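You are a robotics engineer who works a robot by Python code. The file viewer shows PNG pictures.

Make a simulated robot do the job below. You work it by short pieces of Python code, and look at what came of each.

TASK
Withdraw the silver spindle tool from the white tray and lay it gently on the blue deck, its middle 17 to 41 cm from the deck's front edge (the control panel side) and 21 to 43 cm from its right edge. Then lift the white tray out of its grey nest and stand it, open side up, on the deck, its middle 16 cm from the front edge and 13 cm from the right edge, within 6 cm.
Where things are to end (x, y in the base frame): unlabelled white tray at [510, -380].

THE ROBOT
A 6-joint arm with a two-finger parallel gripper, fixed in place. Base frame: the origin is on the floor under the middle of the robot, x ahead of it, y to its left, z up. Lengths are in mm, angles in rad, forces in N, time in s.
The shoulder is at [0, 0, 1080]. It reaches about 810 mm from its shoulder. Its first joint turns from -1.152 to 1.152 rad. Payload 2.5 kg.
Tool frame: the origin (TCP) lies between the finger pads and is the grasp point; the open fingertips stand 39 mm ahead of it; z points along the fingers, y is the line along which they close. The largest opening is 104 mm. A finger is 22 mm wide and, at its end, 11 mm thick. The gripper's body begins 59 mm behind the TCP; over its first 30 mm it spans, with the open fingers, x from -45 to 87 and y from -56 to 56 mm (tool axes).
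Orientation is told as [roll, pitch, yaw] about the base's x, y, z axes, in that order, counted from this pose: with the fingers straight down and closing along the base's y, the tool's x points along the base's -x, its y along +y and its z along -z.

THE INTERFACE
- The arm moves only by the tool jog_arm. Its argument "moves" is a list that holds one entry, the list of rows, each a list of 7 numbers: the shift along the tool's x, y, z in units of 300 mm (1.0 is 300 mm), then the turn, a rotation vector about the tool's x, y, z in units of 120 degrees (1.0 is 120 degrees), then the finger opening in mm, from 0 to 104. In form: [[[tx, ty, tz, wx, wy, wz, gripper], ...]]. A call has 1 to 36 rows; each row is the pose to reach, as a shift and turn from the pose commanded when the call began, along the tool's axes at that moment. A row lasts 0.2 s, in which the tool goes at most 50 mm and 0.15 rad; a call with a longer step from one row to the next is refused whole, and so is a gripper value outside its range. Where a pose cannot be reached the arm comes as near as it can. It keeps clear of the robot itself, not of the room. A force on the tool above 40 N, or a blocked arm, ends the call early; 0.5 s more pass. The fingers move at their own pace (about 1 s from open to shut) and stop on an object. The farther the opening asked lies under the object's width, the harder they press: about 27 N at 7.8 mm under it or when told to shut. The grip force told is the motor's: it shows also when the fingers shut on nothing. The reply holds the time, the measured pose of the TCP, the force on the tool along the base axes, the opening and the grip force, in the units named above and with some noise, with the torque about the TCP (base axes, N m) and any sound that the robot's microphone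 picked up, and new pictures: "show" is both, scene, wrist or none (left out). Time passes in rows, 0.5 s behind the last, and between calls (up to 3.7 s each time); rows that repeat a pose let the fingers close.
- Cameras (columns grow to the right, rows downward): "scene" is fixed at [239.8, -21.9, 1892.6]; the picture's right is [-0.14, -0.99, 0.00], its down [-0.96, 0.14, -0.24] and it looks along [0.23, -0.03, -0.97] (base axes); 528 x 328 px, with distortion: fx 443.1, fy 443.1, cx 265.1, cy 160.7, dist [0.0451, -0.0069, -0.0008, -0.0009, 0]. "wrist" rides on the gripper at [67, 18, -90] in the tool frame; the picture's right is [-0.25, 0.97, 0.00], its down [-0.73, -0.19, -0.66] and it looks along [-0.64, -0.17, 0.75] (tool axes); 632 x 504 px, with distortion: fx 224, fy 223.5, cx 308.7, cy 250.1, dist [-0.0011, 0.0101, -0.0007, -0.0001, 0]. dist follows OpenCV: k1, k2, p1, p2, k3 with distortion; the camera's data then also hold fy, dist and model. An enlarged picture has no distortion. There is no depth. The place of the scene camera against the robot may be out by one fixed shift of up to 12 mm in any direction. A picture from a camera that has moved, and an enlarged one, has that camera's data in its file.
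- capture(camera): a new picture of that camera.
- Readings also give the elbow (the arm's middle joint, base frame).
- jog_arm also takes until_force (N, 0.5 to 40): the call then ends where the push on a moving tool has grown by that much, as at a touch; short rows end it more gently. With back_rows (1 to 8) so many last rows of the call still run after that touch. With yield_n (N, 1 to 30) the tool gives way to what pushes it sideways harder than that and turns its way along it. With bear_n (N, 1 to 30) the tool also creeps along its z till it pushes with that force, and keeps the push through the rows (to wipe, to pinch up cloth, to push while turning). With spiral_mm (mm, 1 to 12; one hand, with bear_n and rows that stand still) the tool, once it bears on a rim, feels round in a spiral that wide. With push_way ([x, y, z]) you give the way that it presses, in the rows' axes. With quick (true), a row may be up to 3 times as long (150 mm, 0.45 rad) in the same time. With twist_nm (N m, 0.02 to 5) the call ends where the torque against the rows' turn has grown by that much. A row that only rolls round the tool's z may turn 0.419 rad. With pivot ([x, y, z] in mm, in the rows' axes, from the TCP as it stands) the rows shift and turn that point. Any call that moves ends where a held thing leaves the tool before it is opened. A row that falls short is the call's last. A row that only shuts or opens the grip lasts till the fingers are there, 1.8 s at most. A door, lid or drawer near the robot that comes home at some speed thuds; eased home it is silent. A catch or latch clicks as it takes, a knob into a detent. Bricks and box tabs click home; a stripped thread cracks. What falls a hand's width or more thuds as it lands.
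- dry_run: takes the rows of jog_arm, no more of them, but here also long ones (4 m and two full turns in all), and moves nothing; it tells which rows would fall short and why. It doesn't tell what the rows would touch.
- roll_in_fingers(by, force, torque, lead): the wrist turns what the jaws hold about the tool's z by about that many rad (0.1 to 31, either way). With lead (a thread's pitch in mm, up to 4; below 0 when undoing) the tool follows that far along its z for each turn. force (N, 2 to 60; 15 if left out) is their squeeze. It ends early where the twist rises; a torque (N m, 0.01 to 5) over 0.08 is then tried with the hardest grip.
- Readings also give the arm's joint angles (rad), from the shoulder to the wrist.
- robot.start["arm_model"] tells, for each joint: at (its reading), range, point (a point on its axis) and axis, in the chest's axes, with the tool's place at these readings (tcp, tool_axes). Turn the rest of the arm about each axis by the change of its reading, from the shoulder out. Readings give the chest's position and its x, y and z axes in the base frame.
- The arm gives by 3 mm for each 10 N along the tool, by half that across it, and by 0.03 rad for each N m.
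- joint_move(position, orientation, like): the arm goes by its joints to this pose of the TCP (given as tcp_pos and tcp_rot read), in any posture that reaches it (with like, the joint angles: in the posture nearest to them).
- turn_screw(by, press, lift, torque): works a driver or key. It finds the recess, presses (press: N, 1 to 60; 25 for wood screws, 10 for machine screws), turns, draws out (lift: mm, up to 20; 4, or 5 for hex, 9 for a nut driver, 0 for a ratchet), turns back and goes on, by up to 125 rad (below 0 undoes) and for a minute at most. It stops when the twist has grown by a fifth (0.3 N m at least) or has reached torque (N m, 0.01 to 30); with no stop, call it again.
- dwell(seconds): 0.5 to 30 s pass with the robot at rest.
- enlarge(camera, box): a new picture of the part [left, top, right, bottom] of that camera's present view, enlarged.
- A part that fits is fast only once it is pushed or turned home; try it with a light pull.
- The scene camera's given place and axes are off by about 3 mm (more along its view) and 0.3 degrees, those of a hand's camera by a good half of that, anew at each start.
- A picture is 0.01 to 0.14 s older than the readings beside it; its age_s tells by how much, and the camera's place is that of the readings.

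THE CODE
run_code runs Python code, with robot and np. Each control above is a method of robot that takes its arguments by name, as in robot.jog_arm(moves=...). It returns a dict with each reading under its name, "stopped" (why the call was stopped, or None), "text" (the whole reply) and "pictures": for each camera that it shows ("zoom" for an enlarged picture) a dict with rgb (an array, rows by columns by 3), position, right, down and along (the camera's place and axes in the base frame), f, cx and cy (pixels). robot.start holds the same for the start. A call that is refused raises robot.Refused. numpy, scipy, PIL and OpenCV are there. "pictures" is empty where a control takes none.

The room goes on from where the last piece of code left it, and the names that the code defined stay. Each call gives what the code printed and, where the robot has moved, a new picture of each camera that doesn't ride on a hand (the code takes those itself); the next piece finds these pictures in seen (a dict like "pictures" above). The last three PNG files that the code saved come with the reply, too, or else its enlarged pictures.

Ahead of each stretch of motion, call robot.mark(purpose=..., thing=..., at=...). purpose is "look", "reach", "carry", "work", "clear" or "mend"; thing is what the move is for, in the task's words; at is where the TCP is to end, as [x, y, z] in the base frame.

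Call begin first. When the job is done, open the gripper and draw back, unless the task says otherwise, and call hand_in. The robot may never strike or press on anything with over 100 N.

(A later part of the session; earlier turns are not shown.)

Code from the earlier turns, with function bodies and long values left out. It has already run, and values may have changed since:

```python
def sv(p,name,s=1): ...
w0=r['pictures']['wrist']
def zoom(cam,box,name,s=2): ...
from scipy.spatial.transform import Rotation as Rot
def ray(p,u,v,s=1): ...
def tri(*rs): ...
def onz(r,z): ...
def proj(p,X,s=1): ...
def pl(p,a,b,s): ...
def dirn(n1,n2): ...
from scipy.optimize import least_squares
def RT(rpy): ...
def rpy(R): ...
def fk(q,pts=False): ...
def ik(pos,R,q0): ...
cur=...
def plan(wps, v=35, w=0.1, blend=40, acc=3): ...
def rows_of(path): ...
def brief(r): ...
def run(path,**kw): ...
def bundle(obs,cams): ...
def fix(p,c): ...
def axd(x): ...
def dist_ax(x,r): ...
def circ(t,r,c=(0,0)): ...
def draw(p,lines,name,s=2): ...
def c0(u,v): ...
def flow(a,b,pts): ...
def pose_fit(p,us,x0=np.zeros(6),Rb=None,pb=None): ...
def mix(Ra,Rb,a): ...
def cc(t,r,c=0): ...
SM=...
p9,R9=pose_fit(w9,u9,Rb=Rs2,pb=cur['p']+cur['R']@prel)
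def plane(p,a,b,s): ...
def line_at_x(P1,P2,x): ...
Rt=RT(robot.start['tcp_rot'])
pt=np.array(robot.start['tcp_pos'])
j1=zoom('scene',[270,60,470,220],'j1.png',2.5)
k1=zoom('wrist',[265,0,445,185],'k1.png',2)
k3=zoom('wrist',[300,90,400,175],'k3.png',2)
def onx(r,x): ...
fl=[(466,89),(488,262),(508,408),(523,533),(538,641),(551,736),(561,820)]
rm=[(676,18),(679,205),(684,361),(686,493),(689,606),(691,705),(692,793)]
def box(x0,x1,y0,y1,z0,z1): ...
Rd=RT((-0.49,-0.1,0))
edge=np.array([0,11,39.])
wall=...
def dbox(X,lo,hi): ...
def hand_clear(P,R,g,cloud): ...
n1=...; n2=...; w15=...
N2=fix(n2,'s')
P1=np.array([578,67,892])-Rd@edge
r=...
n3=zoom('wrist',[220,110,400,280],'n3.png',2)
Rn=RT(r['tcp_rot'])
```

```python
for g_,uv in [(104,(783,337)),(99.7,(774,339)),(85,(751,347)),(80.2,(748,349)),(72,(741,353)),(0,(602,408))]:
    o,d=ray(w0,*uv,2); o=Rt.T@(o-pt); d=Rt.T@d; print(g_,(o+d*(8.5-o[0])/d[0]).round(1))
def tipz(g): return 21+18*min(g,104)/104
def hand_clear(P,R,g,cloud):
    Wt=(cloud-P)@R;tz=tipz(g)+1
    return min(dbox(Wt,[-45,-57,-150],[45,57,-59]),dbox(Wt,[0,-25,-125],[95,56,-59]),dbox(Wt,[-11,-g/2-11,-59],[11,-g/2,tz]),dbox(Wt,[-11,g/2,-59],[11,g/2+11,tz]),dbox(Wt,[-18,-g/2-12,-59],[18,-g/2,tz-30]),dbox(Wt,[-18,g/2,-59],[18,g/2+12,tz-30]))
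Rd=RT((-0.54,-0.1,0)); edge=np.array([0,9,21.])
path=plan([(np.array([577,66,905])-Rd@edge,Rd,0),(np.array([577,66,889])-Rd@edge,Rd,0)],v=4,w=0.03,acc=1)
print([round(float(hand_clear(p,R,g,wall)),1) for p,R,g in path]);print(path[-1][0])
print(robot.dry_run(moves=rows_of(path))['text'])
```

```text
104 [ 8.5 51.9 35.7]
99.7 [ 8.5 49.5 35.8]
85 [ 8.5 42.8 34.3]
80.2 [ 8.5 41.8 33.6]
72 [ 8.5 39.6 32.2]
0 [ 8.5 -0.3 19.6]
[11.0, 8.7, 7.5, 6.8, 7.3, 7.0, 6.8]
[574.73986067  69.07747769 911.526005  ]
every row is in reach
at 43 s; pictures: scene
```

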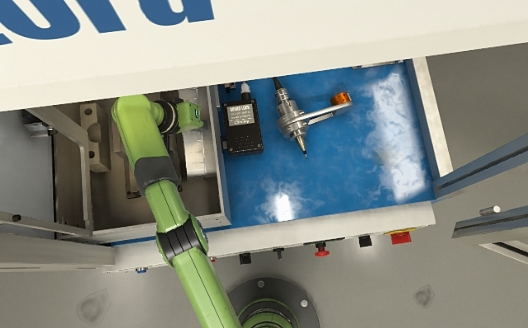

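```python
robot.mark(purpose='mend',thing='white tray',at=[520,92,920])
r=run(path,until_force=3)
ez=(cur['p']+cur['R']@edge);print('edge',ez)
if r['stopped'] and ez[2]<904:
    path=[(cur['p'],cur['R'],0)]+plan([(cur['p']+[-55,23,0],cur['R'],0)],v=6,acc=2)
    r=run(path,bear_n=5,push_way=[float(v) for v in cur['R'].T@[0,0,-1]],show='wrist')
    w16=r['pictures']['wrist']; sv(w16,'w16.png',2)
n3=zoom('wrist',[180,80,450,300],'n3.png',2)
n4=zoom('scene',[150,85,250,225],'n4.png',2.5)
```

```text
{'stopped': "stopped in row 6: the force on the tool changed by as much as was asked; the commanded pose now lies on the row's line, as far along as the tool got", 'time_s': 44.9, 'tcp_pos': [574.6, 69.8, 923.2], 'tcp_rot': [-0.541, -0.098, 0.002], 'ft_force': [0.0, 0.9, 1.2], 'wrist_torque': [0.0, 0.0, -0.04], 'opening': 0.0, 'grasp_force': 26.6, 'joint angles': [-0.309, 1.234, 0.0, 0.672, -1.044, 1.625, 0.003]}
joints allow a turn about the tool's z of [2.967, -2.967]
stopped in row 6 the force on the tool changed by as much as was asked; the commanded pose now lies on the row's line, as far along as the tool got
edge [576.8209764   66.7043205  900.67259375]
{'stopped': None, 'time_s': 47.9, 'tcp_pos': [520.2, 93.7, 925.6], 'tcp_rot': [-0.543, -0.106, 0.004], 'ft_force': [3.4, -1.0, 5.5], 'wrist_torque': [-0.02, -0.03, -0.03], 'opening': 0.0, 'grasp_force': 26.0, 'joint angles': [-0.38, 1.038, 0.0, 1.098, -0.988, 1.414, 0.274]}
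joints allow a turn about the tool's z of [2.618, -3.142]
at 48 s; pictures: scene, w16.png, n3.png, n4.png
```

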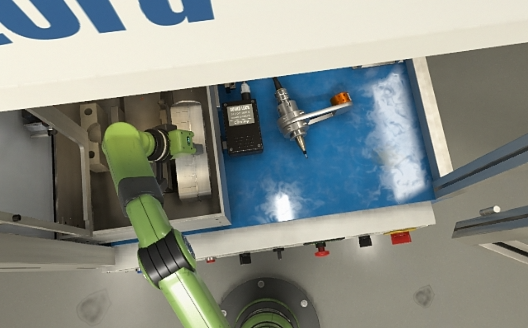

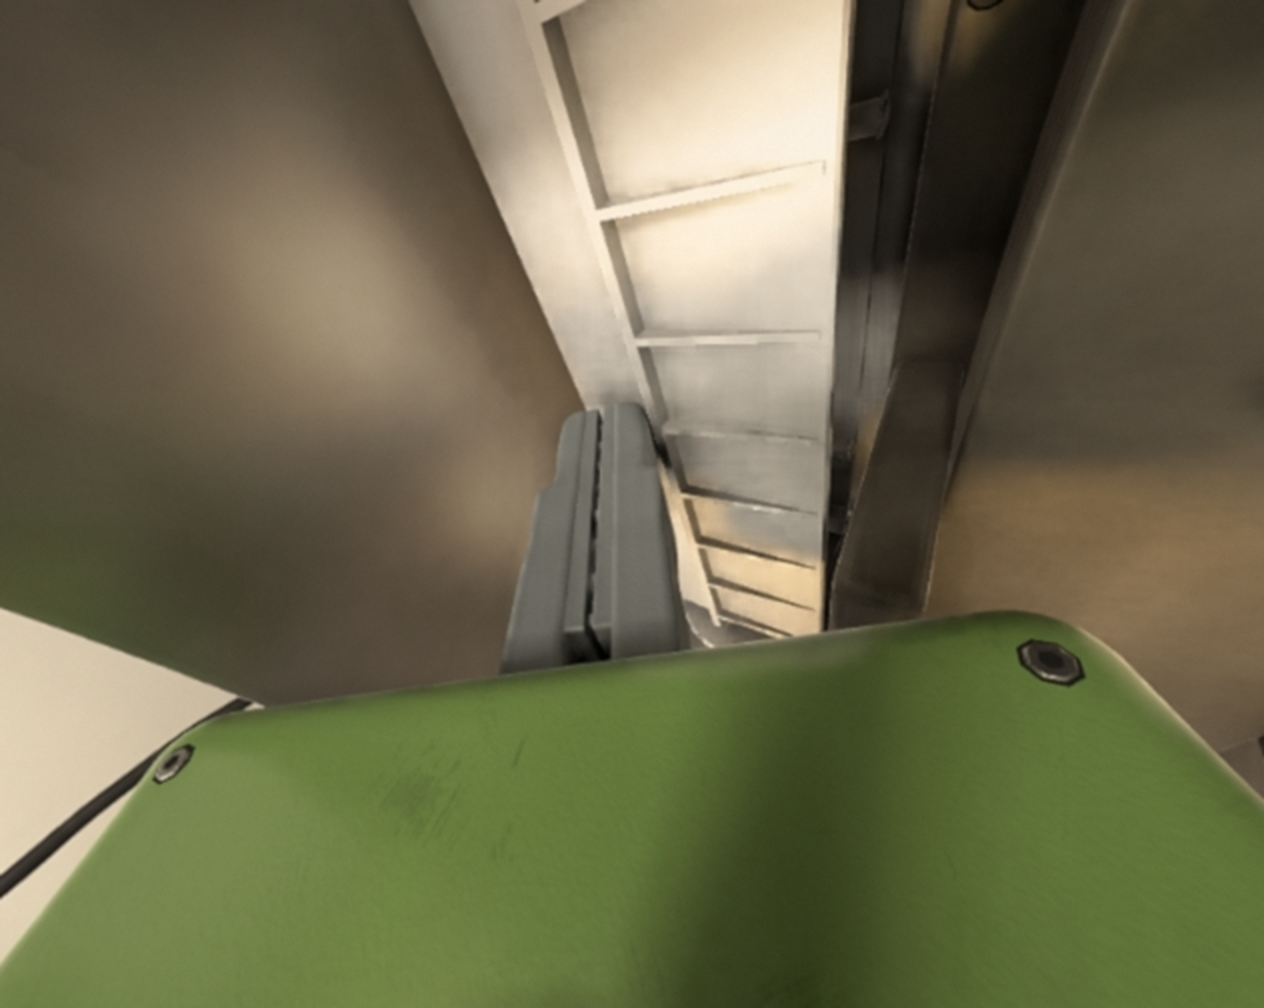

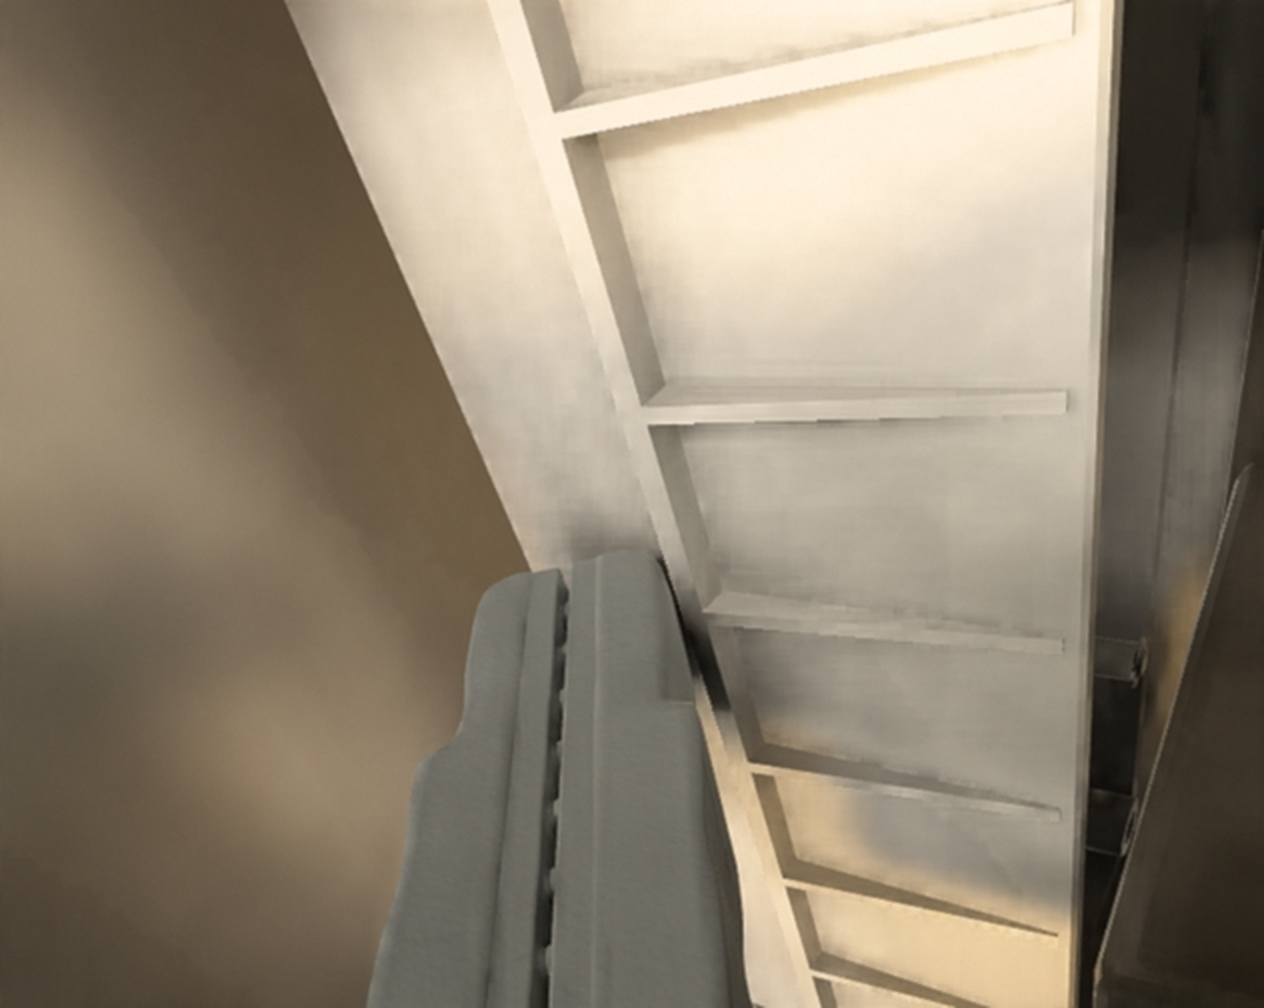

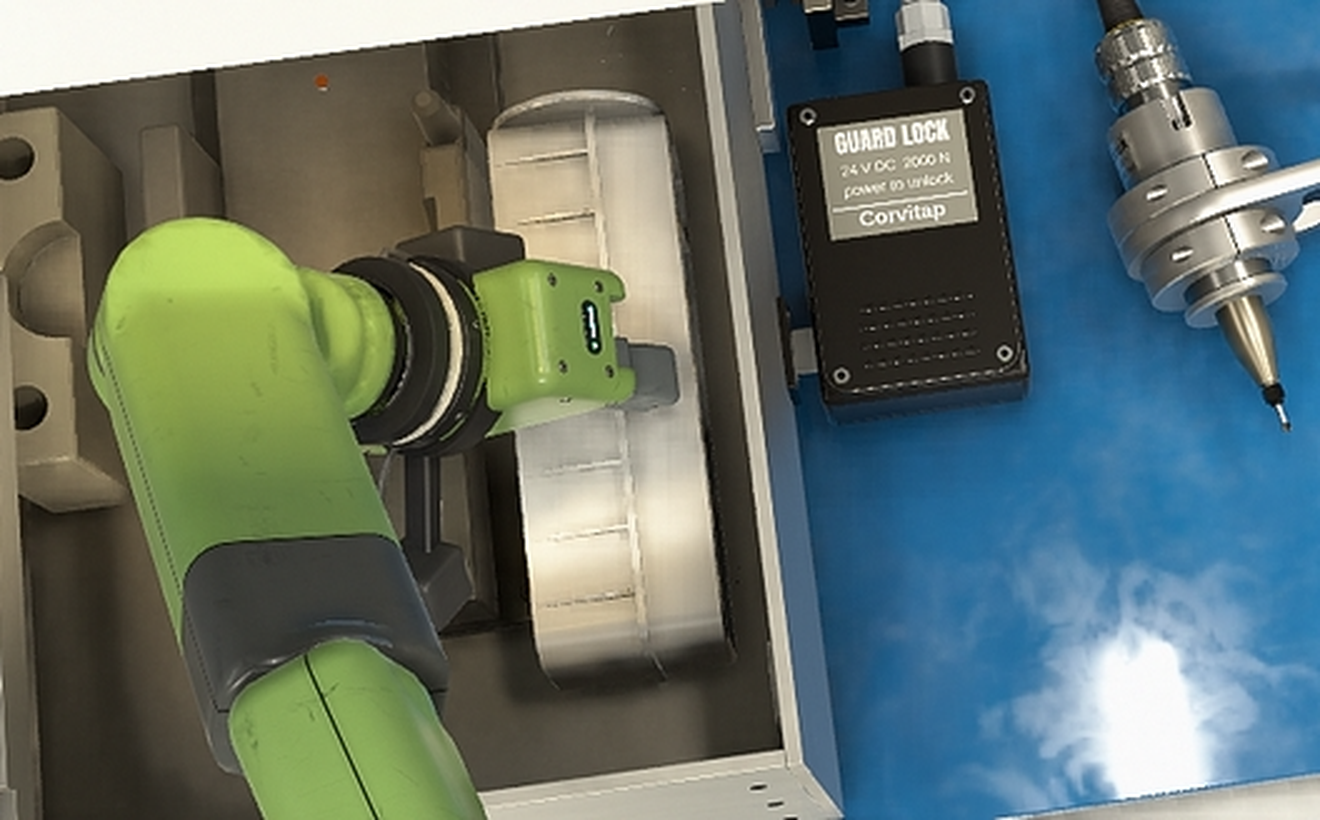

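```python
cur['p']=np.array(r['tcp_pos']);cur['R']=RT(r['tcp_rot'])
Rq=RT((-0.05,0,0))
path=plan([((521,100,952),mix(cur['R'],Rq,0.25),6,14),((523,104,968),Rq,88)],w=0.09)
for p,R,g in path:
    tips=np.array([p+R@np.array([x,y,tipz(g)]) for x in(-11,11) for y in(-g/2-10,g/2+10)]);print(p.round(),round(g),tips.min(0).round(),round(float(hand_clear(p,R,g,wall)),1))
t=robot.dry_run(moves=rows_of(path))['text'];print(t)
if 'every row' in t and min(hand_clear(p,R,g,wall) for p,R,g in path)>3:
    robot.mark(purpose='mend',thing='white tray',at=[523,102,890])
    r=run(path,show='wrist'); w17=r['pictures']['wrist']; sv(w17,'w17.png',2)
    n5=zoom('wrist',[150,40,470,295],'n5.png',2)
    n6=zoom('scene',[150,85,250,225],'n6.png',2.5)
```

```text
[520.  94. 928.] 0 [511.  75. 903.] 31.9
[520.  96. 933.] 2 [511.  76. 909.] 32.7
[521.  98. 942.] 6 [511.  76. 915.] 32.0
[521. 100. 950.] 15 [511.  74. 921.] 31.6
[522. 101. 956.] 29 [511.  70. 923.] 27.0
[522. 102. 960.] 46 [512.  63. 923.] 20.3
[522. 103. 963.] 63 [512.  56. 925.] 13.8
[523. 103. 966.] 77 [512.  52. 927.] 9.4
[523. 104. 967.] 85 [512.  49. 928.] 6.9
[523. 104. 968.] 88 [512.  48. 929.] 5.9
every row is in reach
{'stopped': None, 'time_s': 51.0, 'tcp_pos': [522.9, 103.0, 962.4], 'tcp_rot': [-0.046, 0.005, -0.004], 'ft_force': [0.7, 0.1, 0.2], 'wrist_torque': [0.04, 0.02, 0.0], 'opening': 87.5, 'grasp_force': 0.0, 'joint angles': [-0.211, 0.922, 0.0, 1.075, -0.435, 1.37, -0.152]}
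joints allow a turn about the tool's z of [3.142, -2.793]
at 51 s; pictures: scene, w17.png, n5.png, n6.png
```

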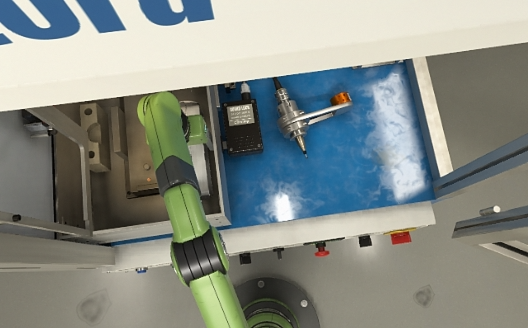

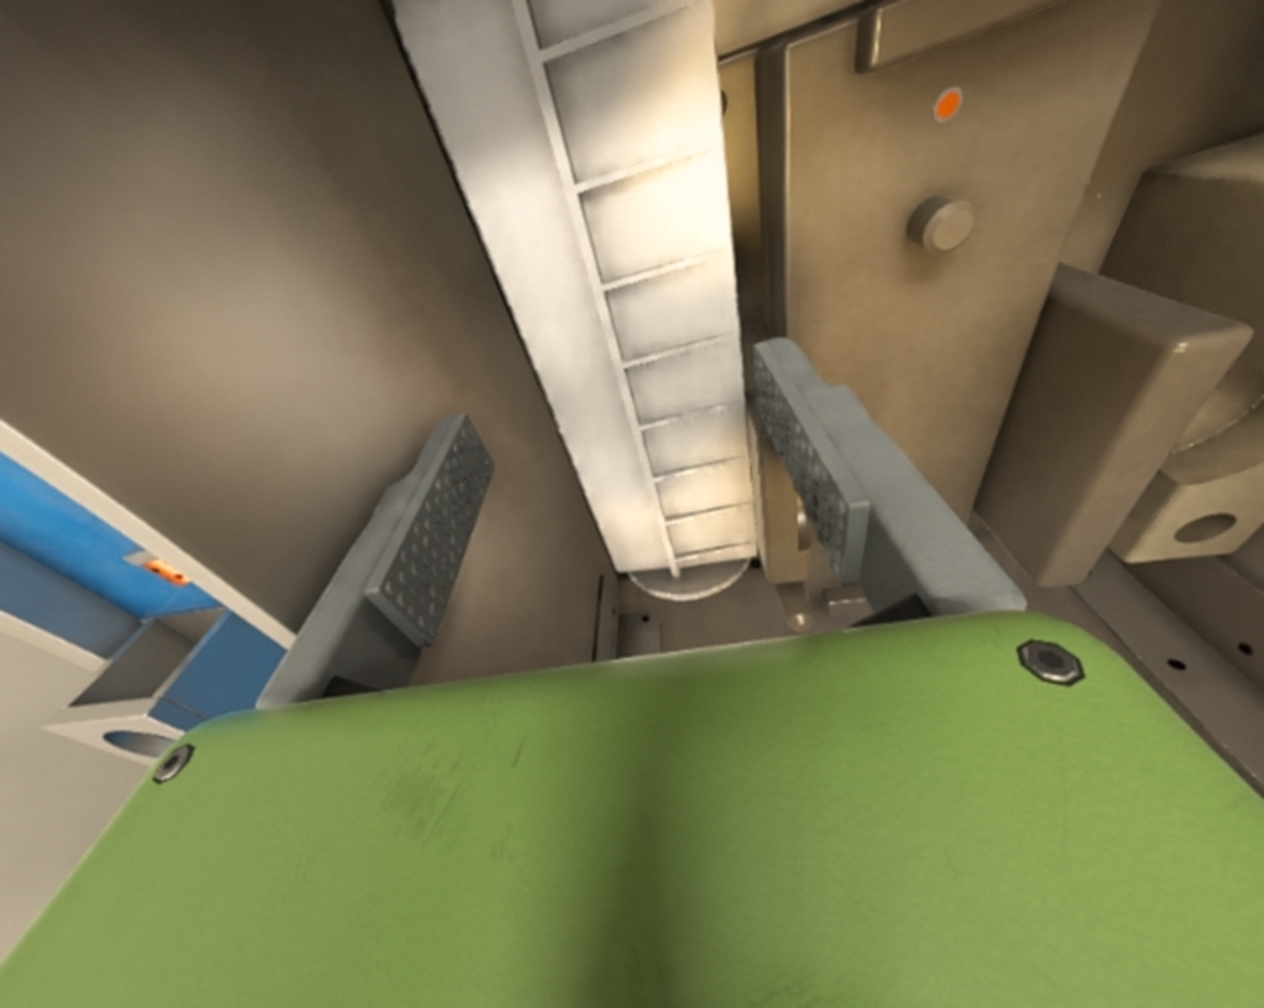

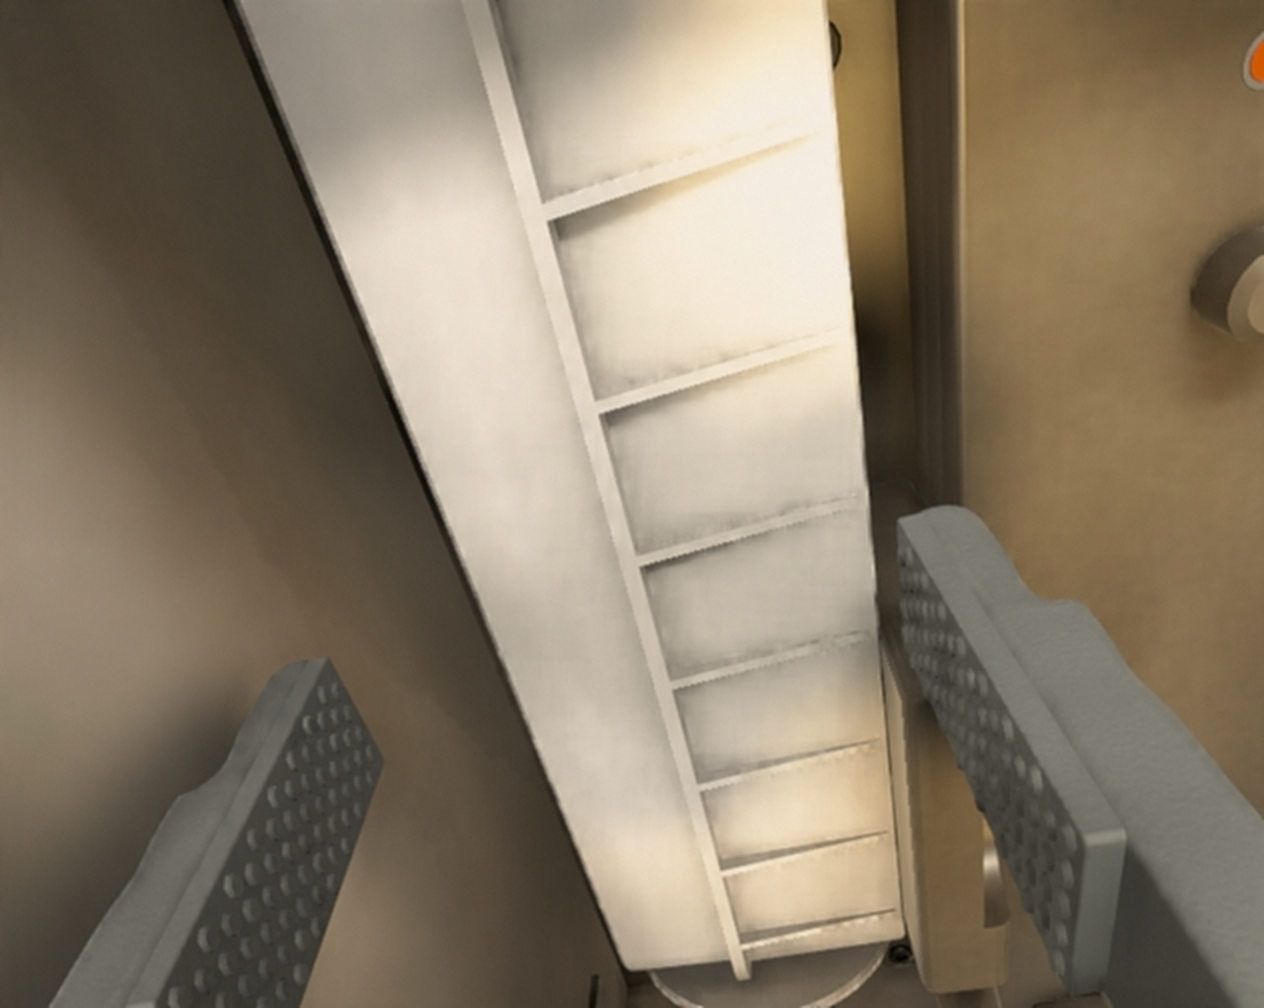

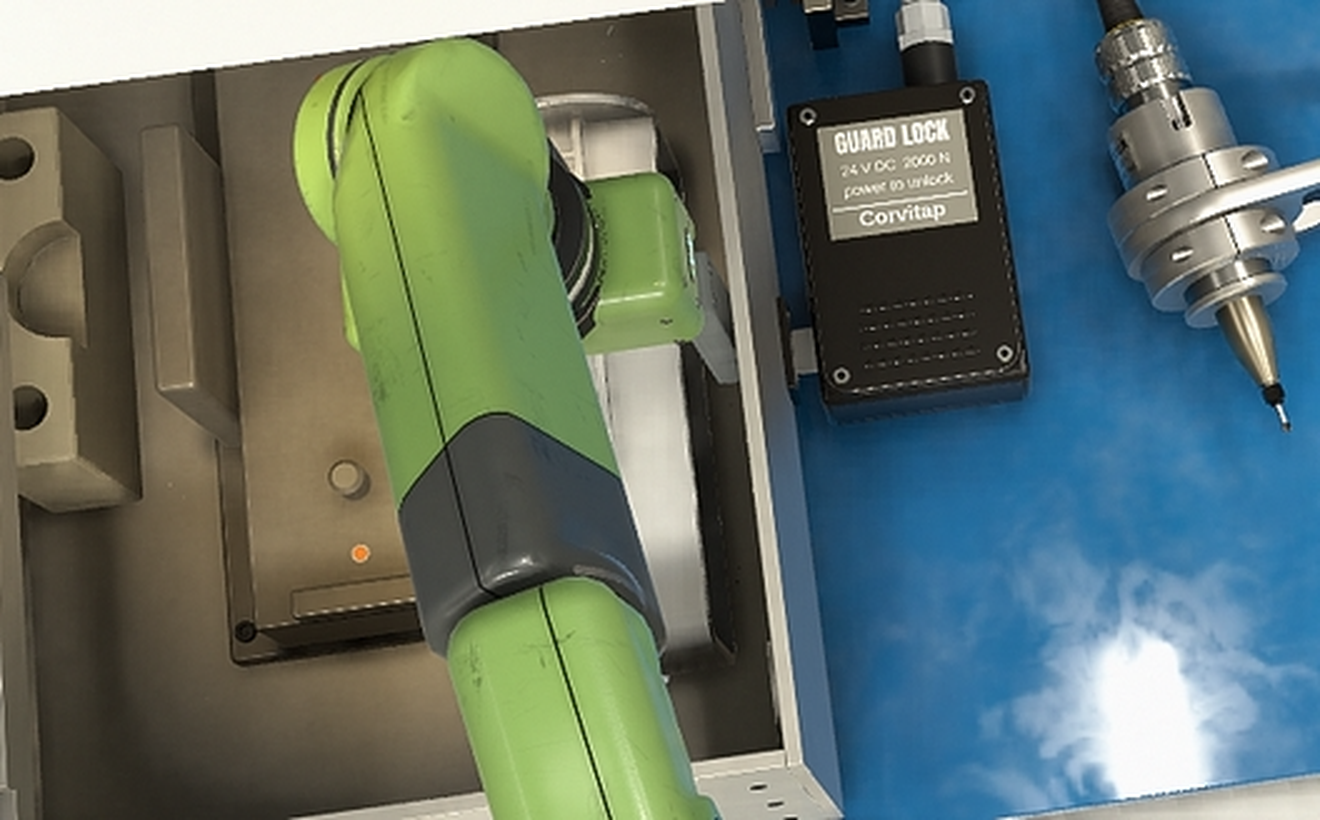

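```python
N6=fix(n6,'s')
fl2=[(545,212),(598,407),(639,561),(672,685),(699,789),(722,873),(741,947)]
rm2=[(815,127),(838,335),(857,500),(868,636),(877,743),(887,835),(895,913)]
for nm,us in (('flange',fl2),('rim',rm2)):
    def f(x):
        d=np.array([1,x[3],x[4]]);d/=np.linalg.norm(d)
        return np.concatenate([proj(n5,x[:3]+d*25.8*i,2)[0]-u for i,u in enumerate(us)])
    s=least_squares(f,[470,110,905,0,0]);print(nm,s.x.round(3),np.abs(s.fun).max().round(1))
for z in (897,901,905):
    print(z,'bottom edge',onz(ray(n5,345,272,2),z),onz(ray(n5,500,650,2),z),onz(ray(n5,615,950,2),z),'rim edge',onz(ray(n5,848,250,2),z),onz(ray(n5,877,600,2),z),onz(ray(n5,901,900,2),z))
print('scene bottom edge',line_at_x(plane(N6,(680,350),(710,640),2.5),plane(n5,(345,272),(615,950),2),523))
print('nest body edge',onz(ray(n5,958,300,2),876),'dot',tri(ray(w17,948,104,2),ray(N6,360,553,2.5)))
print('wall top inner',onz(ray(w17,150,525,2),1004),line_at_x(plane(N6,(715,100),(780,700),2.5),plane(w17,(0,418),(295,634),2),523))
print('lower bottom edge',onz(ray(N6,728,600,2.5),830))
```

```text
flange [469.067 104.677 906.101  -0.005  -0.003] 1.2
rim [469.839 141.893 899.969  -0.002   0.008] 2.9
897 bottom edge [469.2  71.4 897. ] [536.   71.6 897. ] [628.1  69.8 897. ] rim edge [485.5 144.9 897. ] [542.6 144.5 897. ] [624.9 143.7 897. ]
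901 bottom edge [468.9  72.8 901. ] [534.  73. 901.] [623.7  71.3 901. ] rim edge [484.8 144.4 901. ] [540.4 144.  901. ] [620.5 143.3 901. ]
905 bottom edge [468.6  74.2 905. ] [531.9  74.4 905. ] [619.3  72.7 905. ] rim edge [484.  143.9 905. ] [538.2 143.5 905. ] [616.2 142.8 905. ]
scene bottom edge [523.   70.8 896.8]
nest body edge [501.3 164.7 876. ] dot (array([479.8, 207. , 879.8]), [0.3, 0.3])
wall top inner [ 486.1   39.7 1004. ] [ 523.    38.  1003.2]
lower bottom edge [449.4  69.7 830. ]
at 51 s; pictures: none, as the robot has not moved
```

```python
cur['p']=np.array([522.9,103.2,962.4]);cur['R']=RT((-0.047,0.003,-0.003))
Rq=RT((-0.02,0,0));Pq=np.array([523,107.3,896.])
path=plan([((523,107.5,945),Rq,84.5),(Pq,Rq,84.5)],v=12)
print([round(float(hand_clear(p,R,g,wall)),1) for p,R,g in path])
robot.mark(purpose='mend',thing='white tray',at=[523,107,896])
r=run(path+[(Pq,Rq,0)],show='wrist'); w18=r['pictures']['wrist']; sv(w18,'w18.png',2)
n7=zoom('scene',[150,85,250,225],'n7.png',2.5)
```

```text
[5.9, 8.0, 9.3, 10.0, 10.2, 10.2, 10.1, 10.0, 10.0]
{'stopped': None, 'time_s': 54.2, 'tcp_pos': [523.4, 108.0, 896.6], 'tcp_rot': [-0.02, 0.004, -0.004], 'ft_force': [-0.5, -0.1, -0.3], 'wrist_torque': [-0.02, -0.02, -0.04], 'opening': 72.1, 'grasp_force': 27.0, 'joint angles': [-0.211, 1.018, 0.0, 1.133, -0.346, 1.173, -0.091]}
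joints allow a turn about the tool's z of [2.967, -2.793]
at 54 s; pictures: scene, w18.png, n7.png
```

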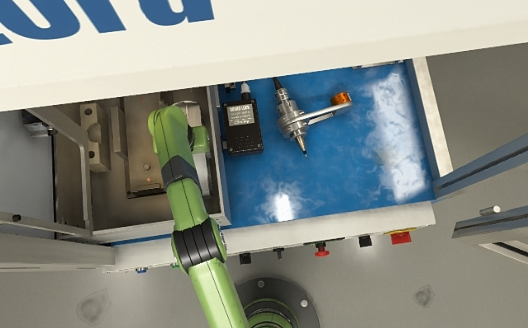

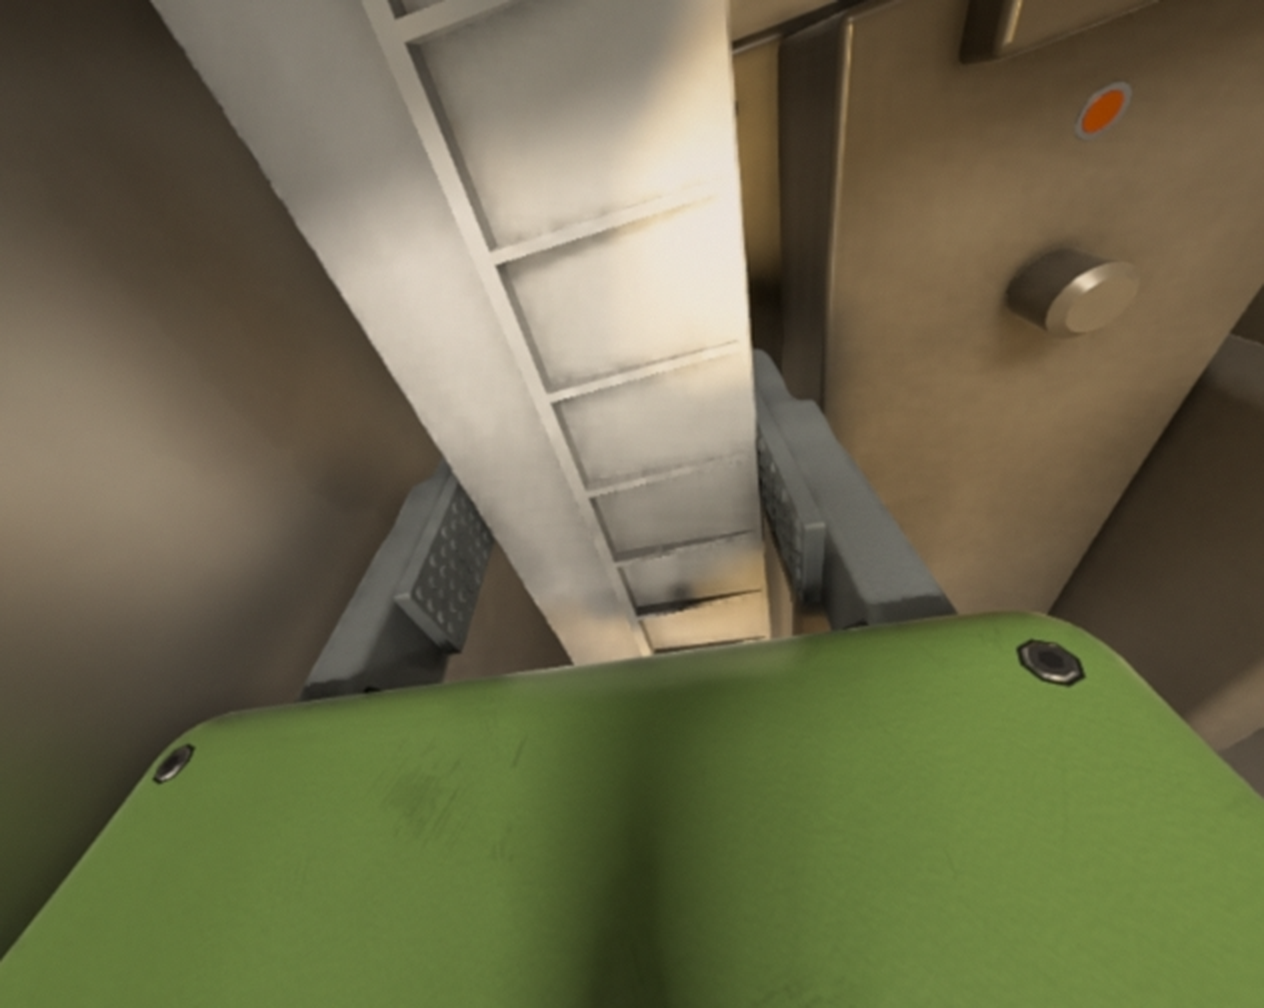

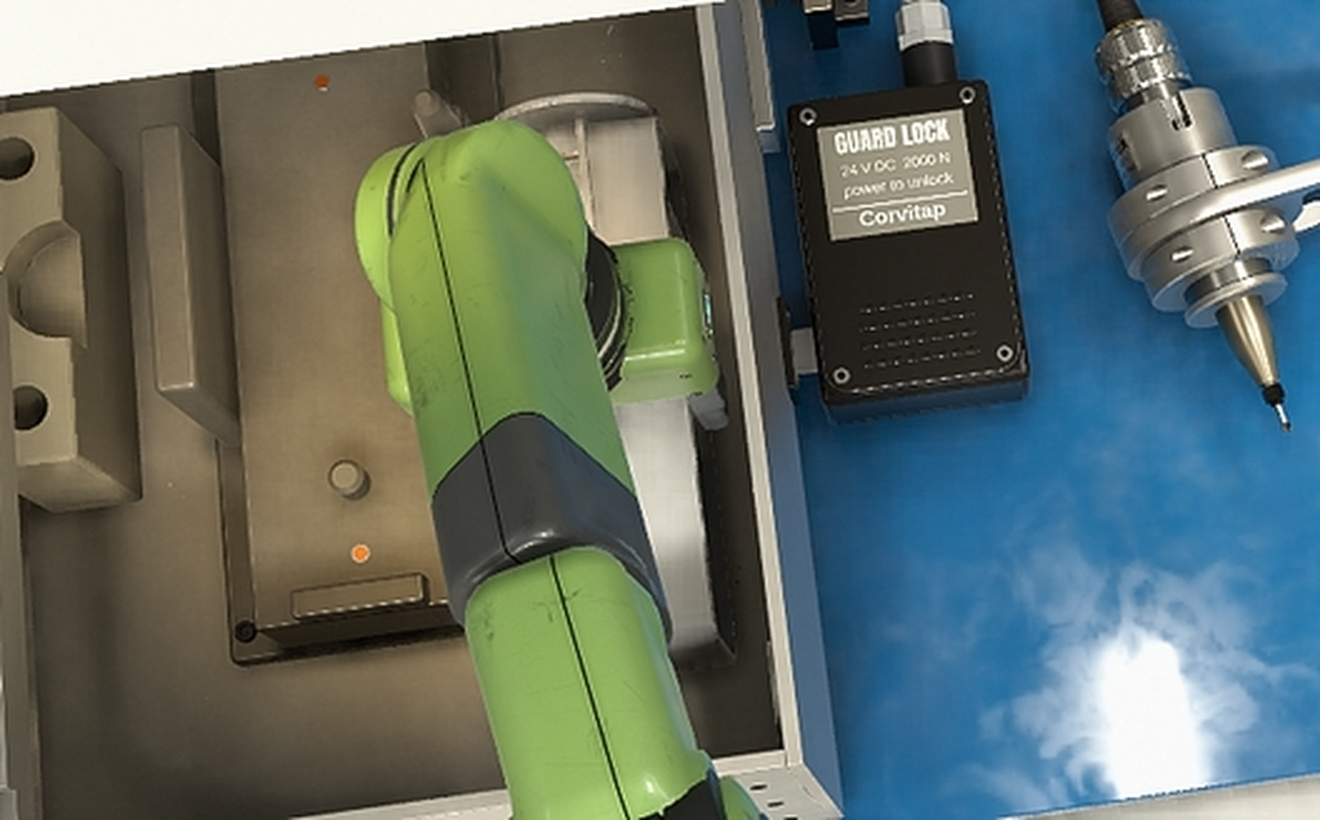

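```python
def grid(x0,x1,y0,y1,z0,z1,st=12):
    g=np.stack(np.meshgrid(*[np.linspace(a_,b_,max(2,int((b_-a_)/st)+1)) for a_,b_ in((x0,x1),(y0,y1),(z0,z1))]),-1).reshape(-1,3)
    m=np.isin(g[:,0],[x0,x1])|np.isin(g[:,1],[y0,y1])|np.isin(g[:,2],[z0,z1]);return g[m]
spin=np.vstack([SM,cc(30,8),cc(57,23)]+[cc(t_,38-9*k/10,-13.5*k) for k in range(11) for t_ in (85,96)]);spin=p9+spin@R9.T
OB={'spin':spin,'rail':grid(390,900,-513,-473,800,842),'post':grid(345,392,-515,-470,800,1500),'stand':grid(718,845,-470,-335,800,925),'lock':grid(520,700,-66,20,800,848),'wall':np.vstack([wall,grid(354,362,35,400,828,1010)]),
'door':grid(0,300,-560,-485,800,1500,20),'cable':np.array([[720,-120,838],[760,-120,840],[820,-170,850],[828,-282,881],[799,-294,933],[787,-326,975],[773,-337,1009],[756,-332,1048],[730,-330,1120],[700,-330,1220],[670,-330,1320]],float),'nest':np.vstack([grid(455,725,164,250,820,880),grid(547,650,144,162,820,935,6)]),'frame':grid(345,558,283,290,1033,1500)}
TL,TH=np.array([-124,-37,-12.]),np.array([103,37,78.])
def segd(X,a_,b_):
    t_=np.clip((X-a_)@(b_-a_)/((b_-a_)@(b_-a_)),0,1);return np.linalg.norm(X-a_-np.outer(t_,b_-a_),axis=1).min()
def clear(P,R,q,g=72,tray=True):
    J=fk(q,True)[2];out={}
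    for k,X in OB.items():
        d=min(hand_clear(P,R,g,X),segd(X,J[5],P-R[:,2]*150)-60,segd(X,J[3],J[5])-55,segd(X,J[1],J[3])-60)
        if tray:d=min(d,dbox((X-P)@R,TL,TH))
        out[k]=round(float(d))
    return out
def final(psi,c,phi=30,h=0):
    R=Rot.from_euler('z',psi-90,degrees=True).as_matrix()@RT((np.radians(90-phi),0,0))
    hd=np.array([np.cos(np.radians(psi)),np.sin(np.radians(psi)),0])
    E=np.array([c[0],c[1],800+h])+38.5*hd
    return E-R@np.array([-8.7,-36.3,73]),R,hd
rng=np.random.default_rng(0)
def all_ik(P,R):
    S=[]
    for i in range(30):
        q,e=ik(P,R,[0.5,1.1,0,1.2,*rng.uniform(-2.8,2.8,3)])
        if e<0.3 and not any(np.abs(q-s_).max()<0.05 for s_ in S):S.append(q)
    return S
for psi,c in [(-60,(490,-372)),(-70,(492,-380)),(-75,(495,-385)),(-80,(498,-388)),(-90,(505,-390))]:
    P,R,hd=final(psi,c)
    for q in all_ik(P,R): print(psi,c,P.round(),q.round(2),clear(P,R,q))
```

```text
Traceback (most recent call last):
  File "code51", line 5, in <module>
    spin=np.vstack([SM,cc(30,8),cc(57,23)]+[cc(t_,38-9*k/10,-13.5*k) for k in range(11) for t_ in (85,96)]);spin=p9+spin@R9.T
                       ~~^^^^^^
  File "code23", line 9, in cc
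    def cc(t,r,c=0): return np.c_[np.full(24,t-133.),c+r*np.cos(a),r*np.sin(a)]
                            ~~~~~^^^^^^^^^^^^^^^^^^^^^^^^^^^^^^^^^^^^^^^^^^^^^^
ValueError: all the input array dimensions except for the concatenation axis must match exactly, but along dimension 0, the array at index 0 has size 24 and the array at index 1 has size 2
at 54 s; pictures: none, as the robot has not moved
```

```python
def cc(t,r,c=0):
    an=np.linspace(0,2*np.pi,24);return np.c_[np.full(24,t-133.),c+r*np.cos(an),r*np.sin(an)]
spin=np.vstack([SM,cc(30,8),cc(57,23)]+[cc(t_,38-9*k/10,-13.5*k) for k in range(11) for t_ in (85,96)]);spin=p9+spin@R9.T
OB={'spin':spin,'rail':grid(390,900,-513,-473,800,842),'post':grid(345,392,-515,-470,800,1500),'stand':grid(718,845,-470,-335,800,925),'lock':grid(520,700,-66,20,800,848),'wall':np.vstack([wall,grid(354,362,35,400,828,1010)]),
'door':grid(0,300,-560,-485,800,1500,20),'cable':np.array([[720,-120,838],[760,-120,840],[820,-170,850],[828,-282,881],[799,-294,933],[787,-326,975],[773,-337,1009],[756,-332,1048],[730,-330,1120],[700,-330,1220],[670,-330,1320]],float),'nest':np.vstack([grid(455,725,164,250,820,880),grid(547,650,144,162,820,935,6)]),'frame':grid(345,558,283,290,1033,1500)}
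TL,TH=np.array([-124,-37,-12.]),np.array([103,37,78.])
def segd(X,a_,b_):
    t_=np.clip((X-a_)@(b_-a_)/((b_-a_)@(b_-a_)),0,1);return np.linalg.norm(X-a_-np.outer(t_,b_-a_),axis=1).min()
def clear(P,R,q,g=72,tray=True):
    J=fk(q,True)[2];out={}
    for k,X in OB.items():
        d=min(hand_clear(P,R,g,X),segd(X,J[5],P-R[:,2]*150)-60,segd(X,J[3],J[5])-55,segd(X,J[1],J[3])-60)
        if tray:d=min(d,dbox((X-P)@R,TL,TH))
        out[k]=round(float(d))
    return out
def final(psi,c,phi=30,h=0):
    R=Rot.from_euler('z',psi-90,degrees=True).as_matrix()@RT((np.radians(90-phi),0,0))
    hd=np.array([np.cos(np.radians(psi)),np.sin(np.radians(psi)),0])
    E=np.array([c[0],c[1],800+h])+38.5*hd
    return E-R@np.array([-8.7,-36.3,73]),R,hd
rng=np.random.default_rng(0)
def all_ik(P,R):
    S=[]
    for i in range(20):
        q,e=ik(P,R,[0.5,1.1,0,1.2,*rng.uniform(-2.8,2.8,3)])
        if e<0.3 and not any(np.abs(q-s_).max()<0.05 for s_ in S):S.append(q)
    return S
for psi,c in [(-60,(490,-372)),(-70,(492,-380)),(-75,(495,-385)),(-80,(498,-388)),(-90,(505,-390))]:
    P,R,hd=final(psi,c)
    for q in all_ik(P,R): print(psi,c,P.round(),q.round(2),clear(P,R,q))
```

```text
-60 (490, -372) [ 494. -362.  868.] [ 0.47  1.11  0.    1.57 -2.51  0.8  -2.17] {'spin': 20, 'rail': 0, 'post': 19, 'stand': 92, 'lock': 156, 'wall': 166, 'door': 106, 'cable': 203, 'nest': 320, 'frame': 349}
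-60 (490, -372) [ 494. -362.  868.] [ 0.47  1.11  0.    1.57  1.05 -0.8   1.39] {'spin': 20, 'rail': 0, 'post': 19, 'stand': 92, 'lock': 156, 'wall': 166, 'door': 106, 'cable': 203, 'nest': 319, 'frame': 349}
-70 (492, -380) [ 498. -371.  868.] [ 0.43  1.16  0.    1.42 -2.18  0.85 -2.4 ] {'spin': 20, 'rail': 0, 'post': 9, 'stand': 94, 'lock': 142, 'wall': 158, 'door': 101, 'cable': 202, 'nest': 304, 'frame': 341}
-70 (492, -380) [ 498. -371.  868.] [ 0.43  1.16  0.    1.42  1.41 -0.85  1.19] {'spin': 20, 'rail': 0, 'post': 9, 'stand': 94, 'lock': 142, 'wall': 158, 'door': 101, 'cable': 202, 'nest': 304, 'frame': 341}
-75 (495, -385) [ 502. -376.  868.] [ 0.42  1.2   0.    1.32 -2.02  0.89 -2.53] {'spin': 20, 'rail': 0, 'post': 6, 'stand': 95, 'lock': 135, 'wall': 155, 'door': 99, 'cable': 196, 'nest': 300, 'frame': 339}
-75 (495, -385) [ 502. -376.  868.] [ 0.42  1.2   0.    1.32  1.59 -0.89  1.08] {'spin': 20, 'rail': 0, 'post': 6, 'stand': 95, 'lock': 135, 'wall': 155, 'door': 99, 'cable': 196, 'nest': 300, 'frame': 339}
-80 (498, -388) [ 505. -380.  868.] [ 0.4   1.24  0.    1.2   1.77 -0.95  0.99] {'spin': 28, 'rail': 0, 'post': 3, 'stand': 96, 'lock': 130, 'wall': 151, 'door': 97, 'cable': 188, 'nest': 296, 'frame': 336}
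-80 (498, -388) [ 505. -380.  868.] [ 0.4   1.24  0.    1.2  -1.88  0.95 -2.66] {'spin': 28, 'rail': 0, 'post': 3, 'stand': 96, 'lock': 130, 'wall': 151, 'door': 97, 'cable': 188, 'nest': 296, 'frame': 336}
-90 (505, -390) [ 514. -383.  868.] [ 0.38  1.35  0.    0.92  2.1  -1.14  0.84] {'spin': 35, 'rail': 13, 'post': 1, 'stand': 101, 'lock': 125, 'wall': 137, 'door': 91, 'cable': 165, 'nest': 290, 'frame': 330}
-90 (505, -390) [ 514. -383.  868.] [ 0.38  1.35  0.    0.92 -1.66  1.14 -2.92] {'spin': 35, 'rail': 13, 'post': 1, 'stand': 101, 'lock': 125, 'wall': 137, 'door': 91, 'cable': 165, 'nest': 290, 'frame': 330}
at 54 s; pictures: none, as the robot has not moved
```

```python
print('post base',onz(ray(fix(j1,'s'),978,623,2.5),800),onz(ray(fix(j1,'s'),997,711,2.5),800),'rail',onz(ray(fix(j1,'s'),905,300,2.5),800))
OB['side']=grid(390,900,-495,-490,840,1500,20)
PSI=-88;Pf,Rf,hd=final(PSI,(496,-376));qf,e=ik(Pf,Rf,[0.38,1.35,0,0.92,-1.66,1.14,-2.9]);print(Pf.round(),qf.round(2),e,clear(Pf,Rf,qf))
for d,h in [(25,0),(52,0),(60,30),(60,150)]:
    P=Pf-hd*d+[0,0,h];q,e=ik(P,Rf,qf);print('retreat',d,h,q.round(2),round(e,1),clear(P,Rf,q,86,False))
Ptop=np.array([520,107,1130.]);qtop,e=ik(Ptop,Rq,cur['q']);print(qtop.round(2),e)
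Ppp=Pf+[0,0,25];qpp,e=ik(Ppp,Rf,qf)
from scipy.interpolate import PchipInterpolator
def carry(P0,R0_,q0,n=36):
    sp=PchipInterpolator([0,0.22,0.5,0.75,0.9,1],np.array([P0,[505,-70,1130],[490,-230,1085],[497,-325,1010],[Ppp[0],Ppp[1]+6,945],Ppp]))
    v=np.minimum(1,np.minimum((np.arange(n)+.5)/4,(n-np.arange(n)-.5)/5));S=np.cumsum(v)/v.sum()
    dq=fk(q0)[1].T@R0_;out=[]
    us=np.linspace(0,1,101);Rs=[fk(q0+(qpp-q0)*u)[1] for u in us]
    arc=np.r_[0,np.cumsum([Rot.from_matrix(Rs[i+1]@Rs[i].T).magnitude() for i in range(100)])]
    k=np.arange(n)+.5;w=np.clip(np.minimum(k/4,(n-3-k)/4),0,1);U=np.interp(np.cumsum(w)/w.sum(),arc/arc[-1],us)
    for s_,u in zip(S,U):
        R=fk(q0+(qpp-q0)*u)[1]@mix(dq,np.eye(3),u);out.append((sp(s_),Rot.from_matrix(R).as_matrix(),0))
    out[-1]=(Ppp,Rf,0);return out
cp=carry(Ptop,Rq,qtop);q=qtop;pp,Rr=Ptop,Rq
for P,R,g in cp:
    q,e=ik(P,R,q);c=clear(P,R,q);k=min(c,key=c.get)
    print(P.round(),round(np.linalg.norm(P-pp)),round(Rot.from_matrix(R@Rr.T).magnitude(),3),q.round(2),round(e,1),k,c[k],'wrist',fk(q,True)[2][5].round());pp,Rr=P,R
```

```text
post base [ 390.2 -472.9  800. ] [ 346.6 -471.9  800. ] rail [ 557.5 -475.1  800. ]
[ 504. -369.  868.] [ 0.36  1.29  0.    1.08 -1.73  1.1  -2.79] 3.7866025158589503e-13 {'spin': 27, 'rail': 21, 'post': 11, 'stand': 108, 'lock': 116, 'wall': 136, 'door': 87, 'cable': 179, 'nest': 278, 'frame': 327, 'side': 31}
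retreat 25 0 [ 0.32  1.26  0.    1.15 -1.74  1.13 -2.75] 0.0 {'spin': 21, 'rail': 87, 'post': 122, 'stand': 123, 'lock': 100, 'wall': 121, 'door': 211, 'cable': 176, 'nest': 254, 'frame': 317, 'side': 87}
retreat 52 0 [ 0.27  1.24  0.    1.21 -1.74  1.16 -2.71] 0.0 {'spin': 16, 'rail': 111, 'post': 138, 'stand': 131, 'lock': 85, 'wall': 101, 'door': 222, 'cable': 162, 'nest': 228, 'frame': 304, 'side': 114}
retreat 60 30 [ 0.25  1.16  0.    1.26 -1.72  1.18 -2.74] 0.0 {'spin': 43, 'rail': 133, 'post': 144, 'stand': 141, 'lock': 107, 'wall': 102, 'door': 226, 'cable': 175, 'nest': 225, 'frame': 301, 'side': 122}
retreat 60 150 [ 0.25  0.91  0.    1.29 -1.62  1.24 -3.  ] 0.9 {'spin': 135, 'rail': 193, 'post': 144, 'stand': 184, 'lock': 211, 'wall': 139, 'door': 226, 'cable': 144, 'nest': 274, 'frame': 301, 'side': 122}
[-0.21  0.86  0.    0.57 -0.75  2.12 -0.52] 6.391101000819591e-12
[ 520.  103. 1130.] 4 0.014 [-0.21  0.85  0.    0.59 -0.75  2.11 -0.53] 0.0 wall 50 wrist [ 520.  109. 1338.]
[ 519.   93. 1130.] 11 0.043 [-0.2   0.84  0.    0.62 -0.77  2.09 -0.57] 0.0 wall 47 wrist [ 519.  104. 1338.]
[ 517.   75. 1130.] 18 0.072 [-0.18  0.82  0.    0.66 -0.79  2.07 -0.63] 0.0 wall 47 wrist [ 517.   95. 1338.]
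[ 515.   51. 1130.] 24 0.101 [-0.16  0.79  0.    0.72 -0.83  2.03 -0.72] 0.0 wall 44 wrist [ 515.   83. 1336.]
[ 513.   24. 1130.] 27 0.115 [-0.13  0.77  0.    0.77 -0.88  2.   -0.83] 0.0 wall 37 wrist [ 514.   69. 1334.]
[ 511.   -2. 1130.] 26 0.115 [-0.11  0.75  0.    0.81 -0.92  1.97 -0.93] 0.0 wall 27 wrist [ 513.   55. 1331.]
[ 509.  -26. 1130.] 25 0.115 [-0.08  0.74  0.    0.85 -0.97  1.95 -1.03] 0.0 wall 17 wrist [ 512.   42. 1327.]
[ 507.  -50. 1130.] 23 0.115 [-0.06  0.73  0.    0.88 -1.01  1.92 -1.14] 0.0 wall 25 wrist [ 512.   30. 1323.]
[ 505.  -71. 1130.] 22 0.115 [-0.04  0.73  0.    0.91 -1.05  1.89 -1.24] 0.0 wall 41 wrist [ 511.   18. 1318.]
[ 503.  -92. 1129.] 21 0.115 [-0.01  0.72  0.    0.94 -1.09  1.86 -1.33] 0.0 wall 55 wrist [ 511.    7. 1312.]
[ 501. -113. 1126.] 21 0.115 [ 0.01  0.72  0.    0.97 -1.12  1.82 -1.42] 0.0 wall 68 wrist [ 510.   -5. 1304.]
[ 498. -132. 1122.] 20 0.115 [ 0.03  0.72  0.    1.01 -1.15  1.77 -1.5 ] 0.0 wall 78 wrist [ 509.  -16. 1295.]
[ 496. -151. 1117.] 20 0.115 [ 0.05  0.72  0.    1.05 -1.17  1.73 -1.57] 0.0 wall 88 wrist [ 508.  -28. 1284.]
[ 494. -170. 1111.] 19 0.115 [ 0.08  0.72  0.    1.08 -1.2   1.68 -1.64] 0.0 wall 101 wrist [ 506.  -39. 1273.]
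[ 492. -187. 1104.] 19 0.115 [ 0.1   0.73  0.    1.12 -1.23  1.63 -1.71] 0.0 spin 96 wrist [ 505.  -50. 1260.]
[ 491. -203. 1097.] 18 0.115 [ 0.12  0.74  0.    1.14 -1.26  1.59 -1.78] 0.0 spin 90 wrist [ 505.  -60. 1248.]
[ 490. -219. 1090.] 17 0.115 [ 0.14  0.75  0.    1.17 -1.29  1.55 -1.86] 0.0 spin 89 wrist [ 504.  -70. 1236.]
[ 490. -234. 1083.] 16 0.115 [ 0.16  0.77  0.    1.18 -1.32  1.51 -1.93] 0.0 spin 94 wrist [ 504.  -80. 1224.]
[ 490. -248. 1076.] 16 0.115 [ 0.18  0.79  0.    1.19 -1.35  1.47 -2.  ] 0.0 spin 104 wrist [ 504.  -90. 1212.]
[ 491. -261. 1068.] 16 0.115 [ 0.19  0.81  0.    1.2  -1.38  1.44 -2.08] 0.0 side 100 wrist [ 504.  -99. 1199.]
[ 492. -274. 1059.] 16 0.115 [ 0.21  0.83  0.    1.21 -1.41  1.41 -2.15] 0.0 side 88 wrist [ 504. -109. 1186.]
[ 493. -286. 1049.] 16 0.115 [ 0.23  0.85  0.    1.21 -1.44  1.37 -2.22] 0.0 side 77 wrist [ 504. -118. 1172.]
[ 494. -298. 1039.] 15 0.115 [ 0.25  0.88  0.    1.22 -1.47  1.34 -2.29] 0.0 side 68 wrist [ 503. -127. 1158.]
[ 495. -309. 1028.] 15 0.115 [ 0.26  0.91  0.    1.22 -1.5   1.31 -2.37] 0.0 side 61 wrist [ 503. -135. 1144.]
[ 496. -319. 1017.] 15 0.115 [ 0.28  0.93  0.    1.21 -1.53  1.28 -2.44] 0.0 side 54 wrist [ 503. -144. 1130.]
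[ 498. -329. 1006.] 15 0.115 [ 0.29  0.96  0.    1.21 -1.56  1.25 -2.52] 0.0 side 50 wrist [ 502. -152. 1116.]
[ 499. -339.  993.] 16 0.115 [ 0.31  1.    0.    1.2  -1.58  1.22 -2.59] 0.0 side 44 wrist [ 502. -160. 1101.]
[ 501. -348.  979.] 17 0.115 [ 0.32  1.03  0.    1.18 -1.61  1.2  -2.67] 0.0 side 41 wrist [ 502. -169. 1086.]
[ 503. -356.  965.] 17 0.115 [ 0.34  1.07  0.    1.17 -1.63  1.17 -2.75] 0.0 side 38 wrist [ 502. -176. 1070.]
[ 504. -362.  950.] 16 0.101 [ 0.35  1.1   0.    1.16 -1.65  1.15 -2.82] 0.0 post 27 wrist [ 501. -182. 1055.]
[ 504. -365.  935.] 16 0.072 [ 0.35  1.13  0.    1.15 -1.67  1.13 -2.85] 0.0 post 19 wrist [ 499. -185. 1039.]
[ 504. -367.  920.] 15 0.043 [ 0.36  1.16  0.    1.14 -1.69  1.11 -2.86] 0.0 post 14 wrist [ 498. -187. 1025.]
[ 504. -368.  909.] 12 0.014 [ 0.36  1.19  0.    1.13 -1.7   1.11 -2.85] 0.0 post 13 wrist [ 498. -188. 1013.]
[ 504. -369.  900.] 9 0.0 [ 0.36  1.21  0.    1.12 -1.71  1.1  -2.84] 0.0 post 12 wrist [ 498. -189. 1004.]
[ 504. -369.  895.] 5 0.0 [ 0.36  1.22  0.    1.12 -1.71  1.1  -2.83] 0.0 post 11 wrist [ 498. -189.  999.]
[ 504. -369.  893.] 2 0.0 [ 0.36  1.23  0.    1.11 -1.71  1.1  -2.83] 0.0 post 11 wrist [ 498. -189.  997.]
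at 54 s; pictures: none, as the robot has not moved
```

```python
robot.mark(purpose='mend',thing='white tray',at=[515,105,1145])
path=plan([((523,105.3,915),Rq,0,10),((522,105,1030),Rq,0,22),((515,105,1145),Rq,0,24)],acc=3)
t=robot.dry_run(moves=rows_of(path))['text'];print(len(path),t)
if 'every row' in t:
    r=run(path,show='wrist'); w19=r['pictures']['wrist']; sv(w19,'w19.png',2)
    tp2=[(403,32),(496,257),(551,398),(589,494),(617,565)]
    print((flow(w18,w19,tp2)-np.array(tp2)).round(1).tolist())
```

```text
15 every row is in reach
{'stopped': None, 'time_s': 57.7, 'tcp_pos': [517.1, 106.2, 1145.4], 'tcp_rot': [-0.02, 0.004, -0.004], 'ft_force': [-0.3, -0.1, -2.1], 'wrist_torque': [0.0, 0.02, 0.02], 'opening': 72.1, 'grasp_force': 26.3, 'joint angles': [-0.211, 0.885, 0.0, 0.463, -0.84, 2.265, -0.607]}
joints allow a turn about the tool's z of [3.491, -2.269]
[[57.2, -22.3], [0.9, -0.3], [0.3, 0.0], [-0.2, -0.2], [-0.3, -0.0]]
at 58 s; pictures: scene, w19.png
```

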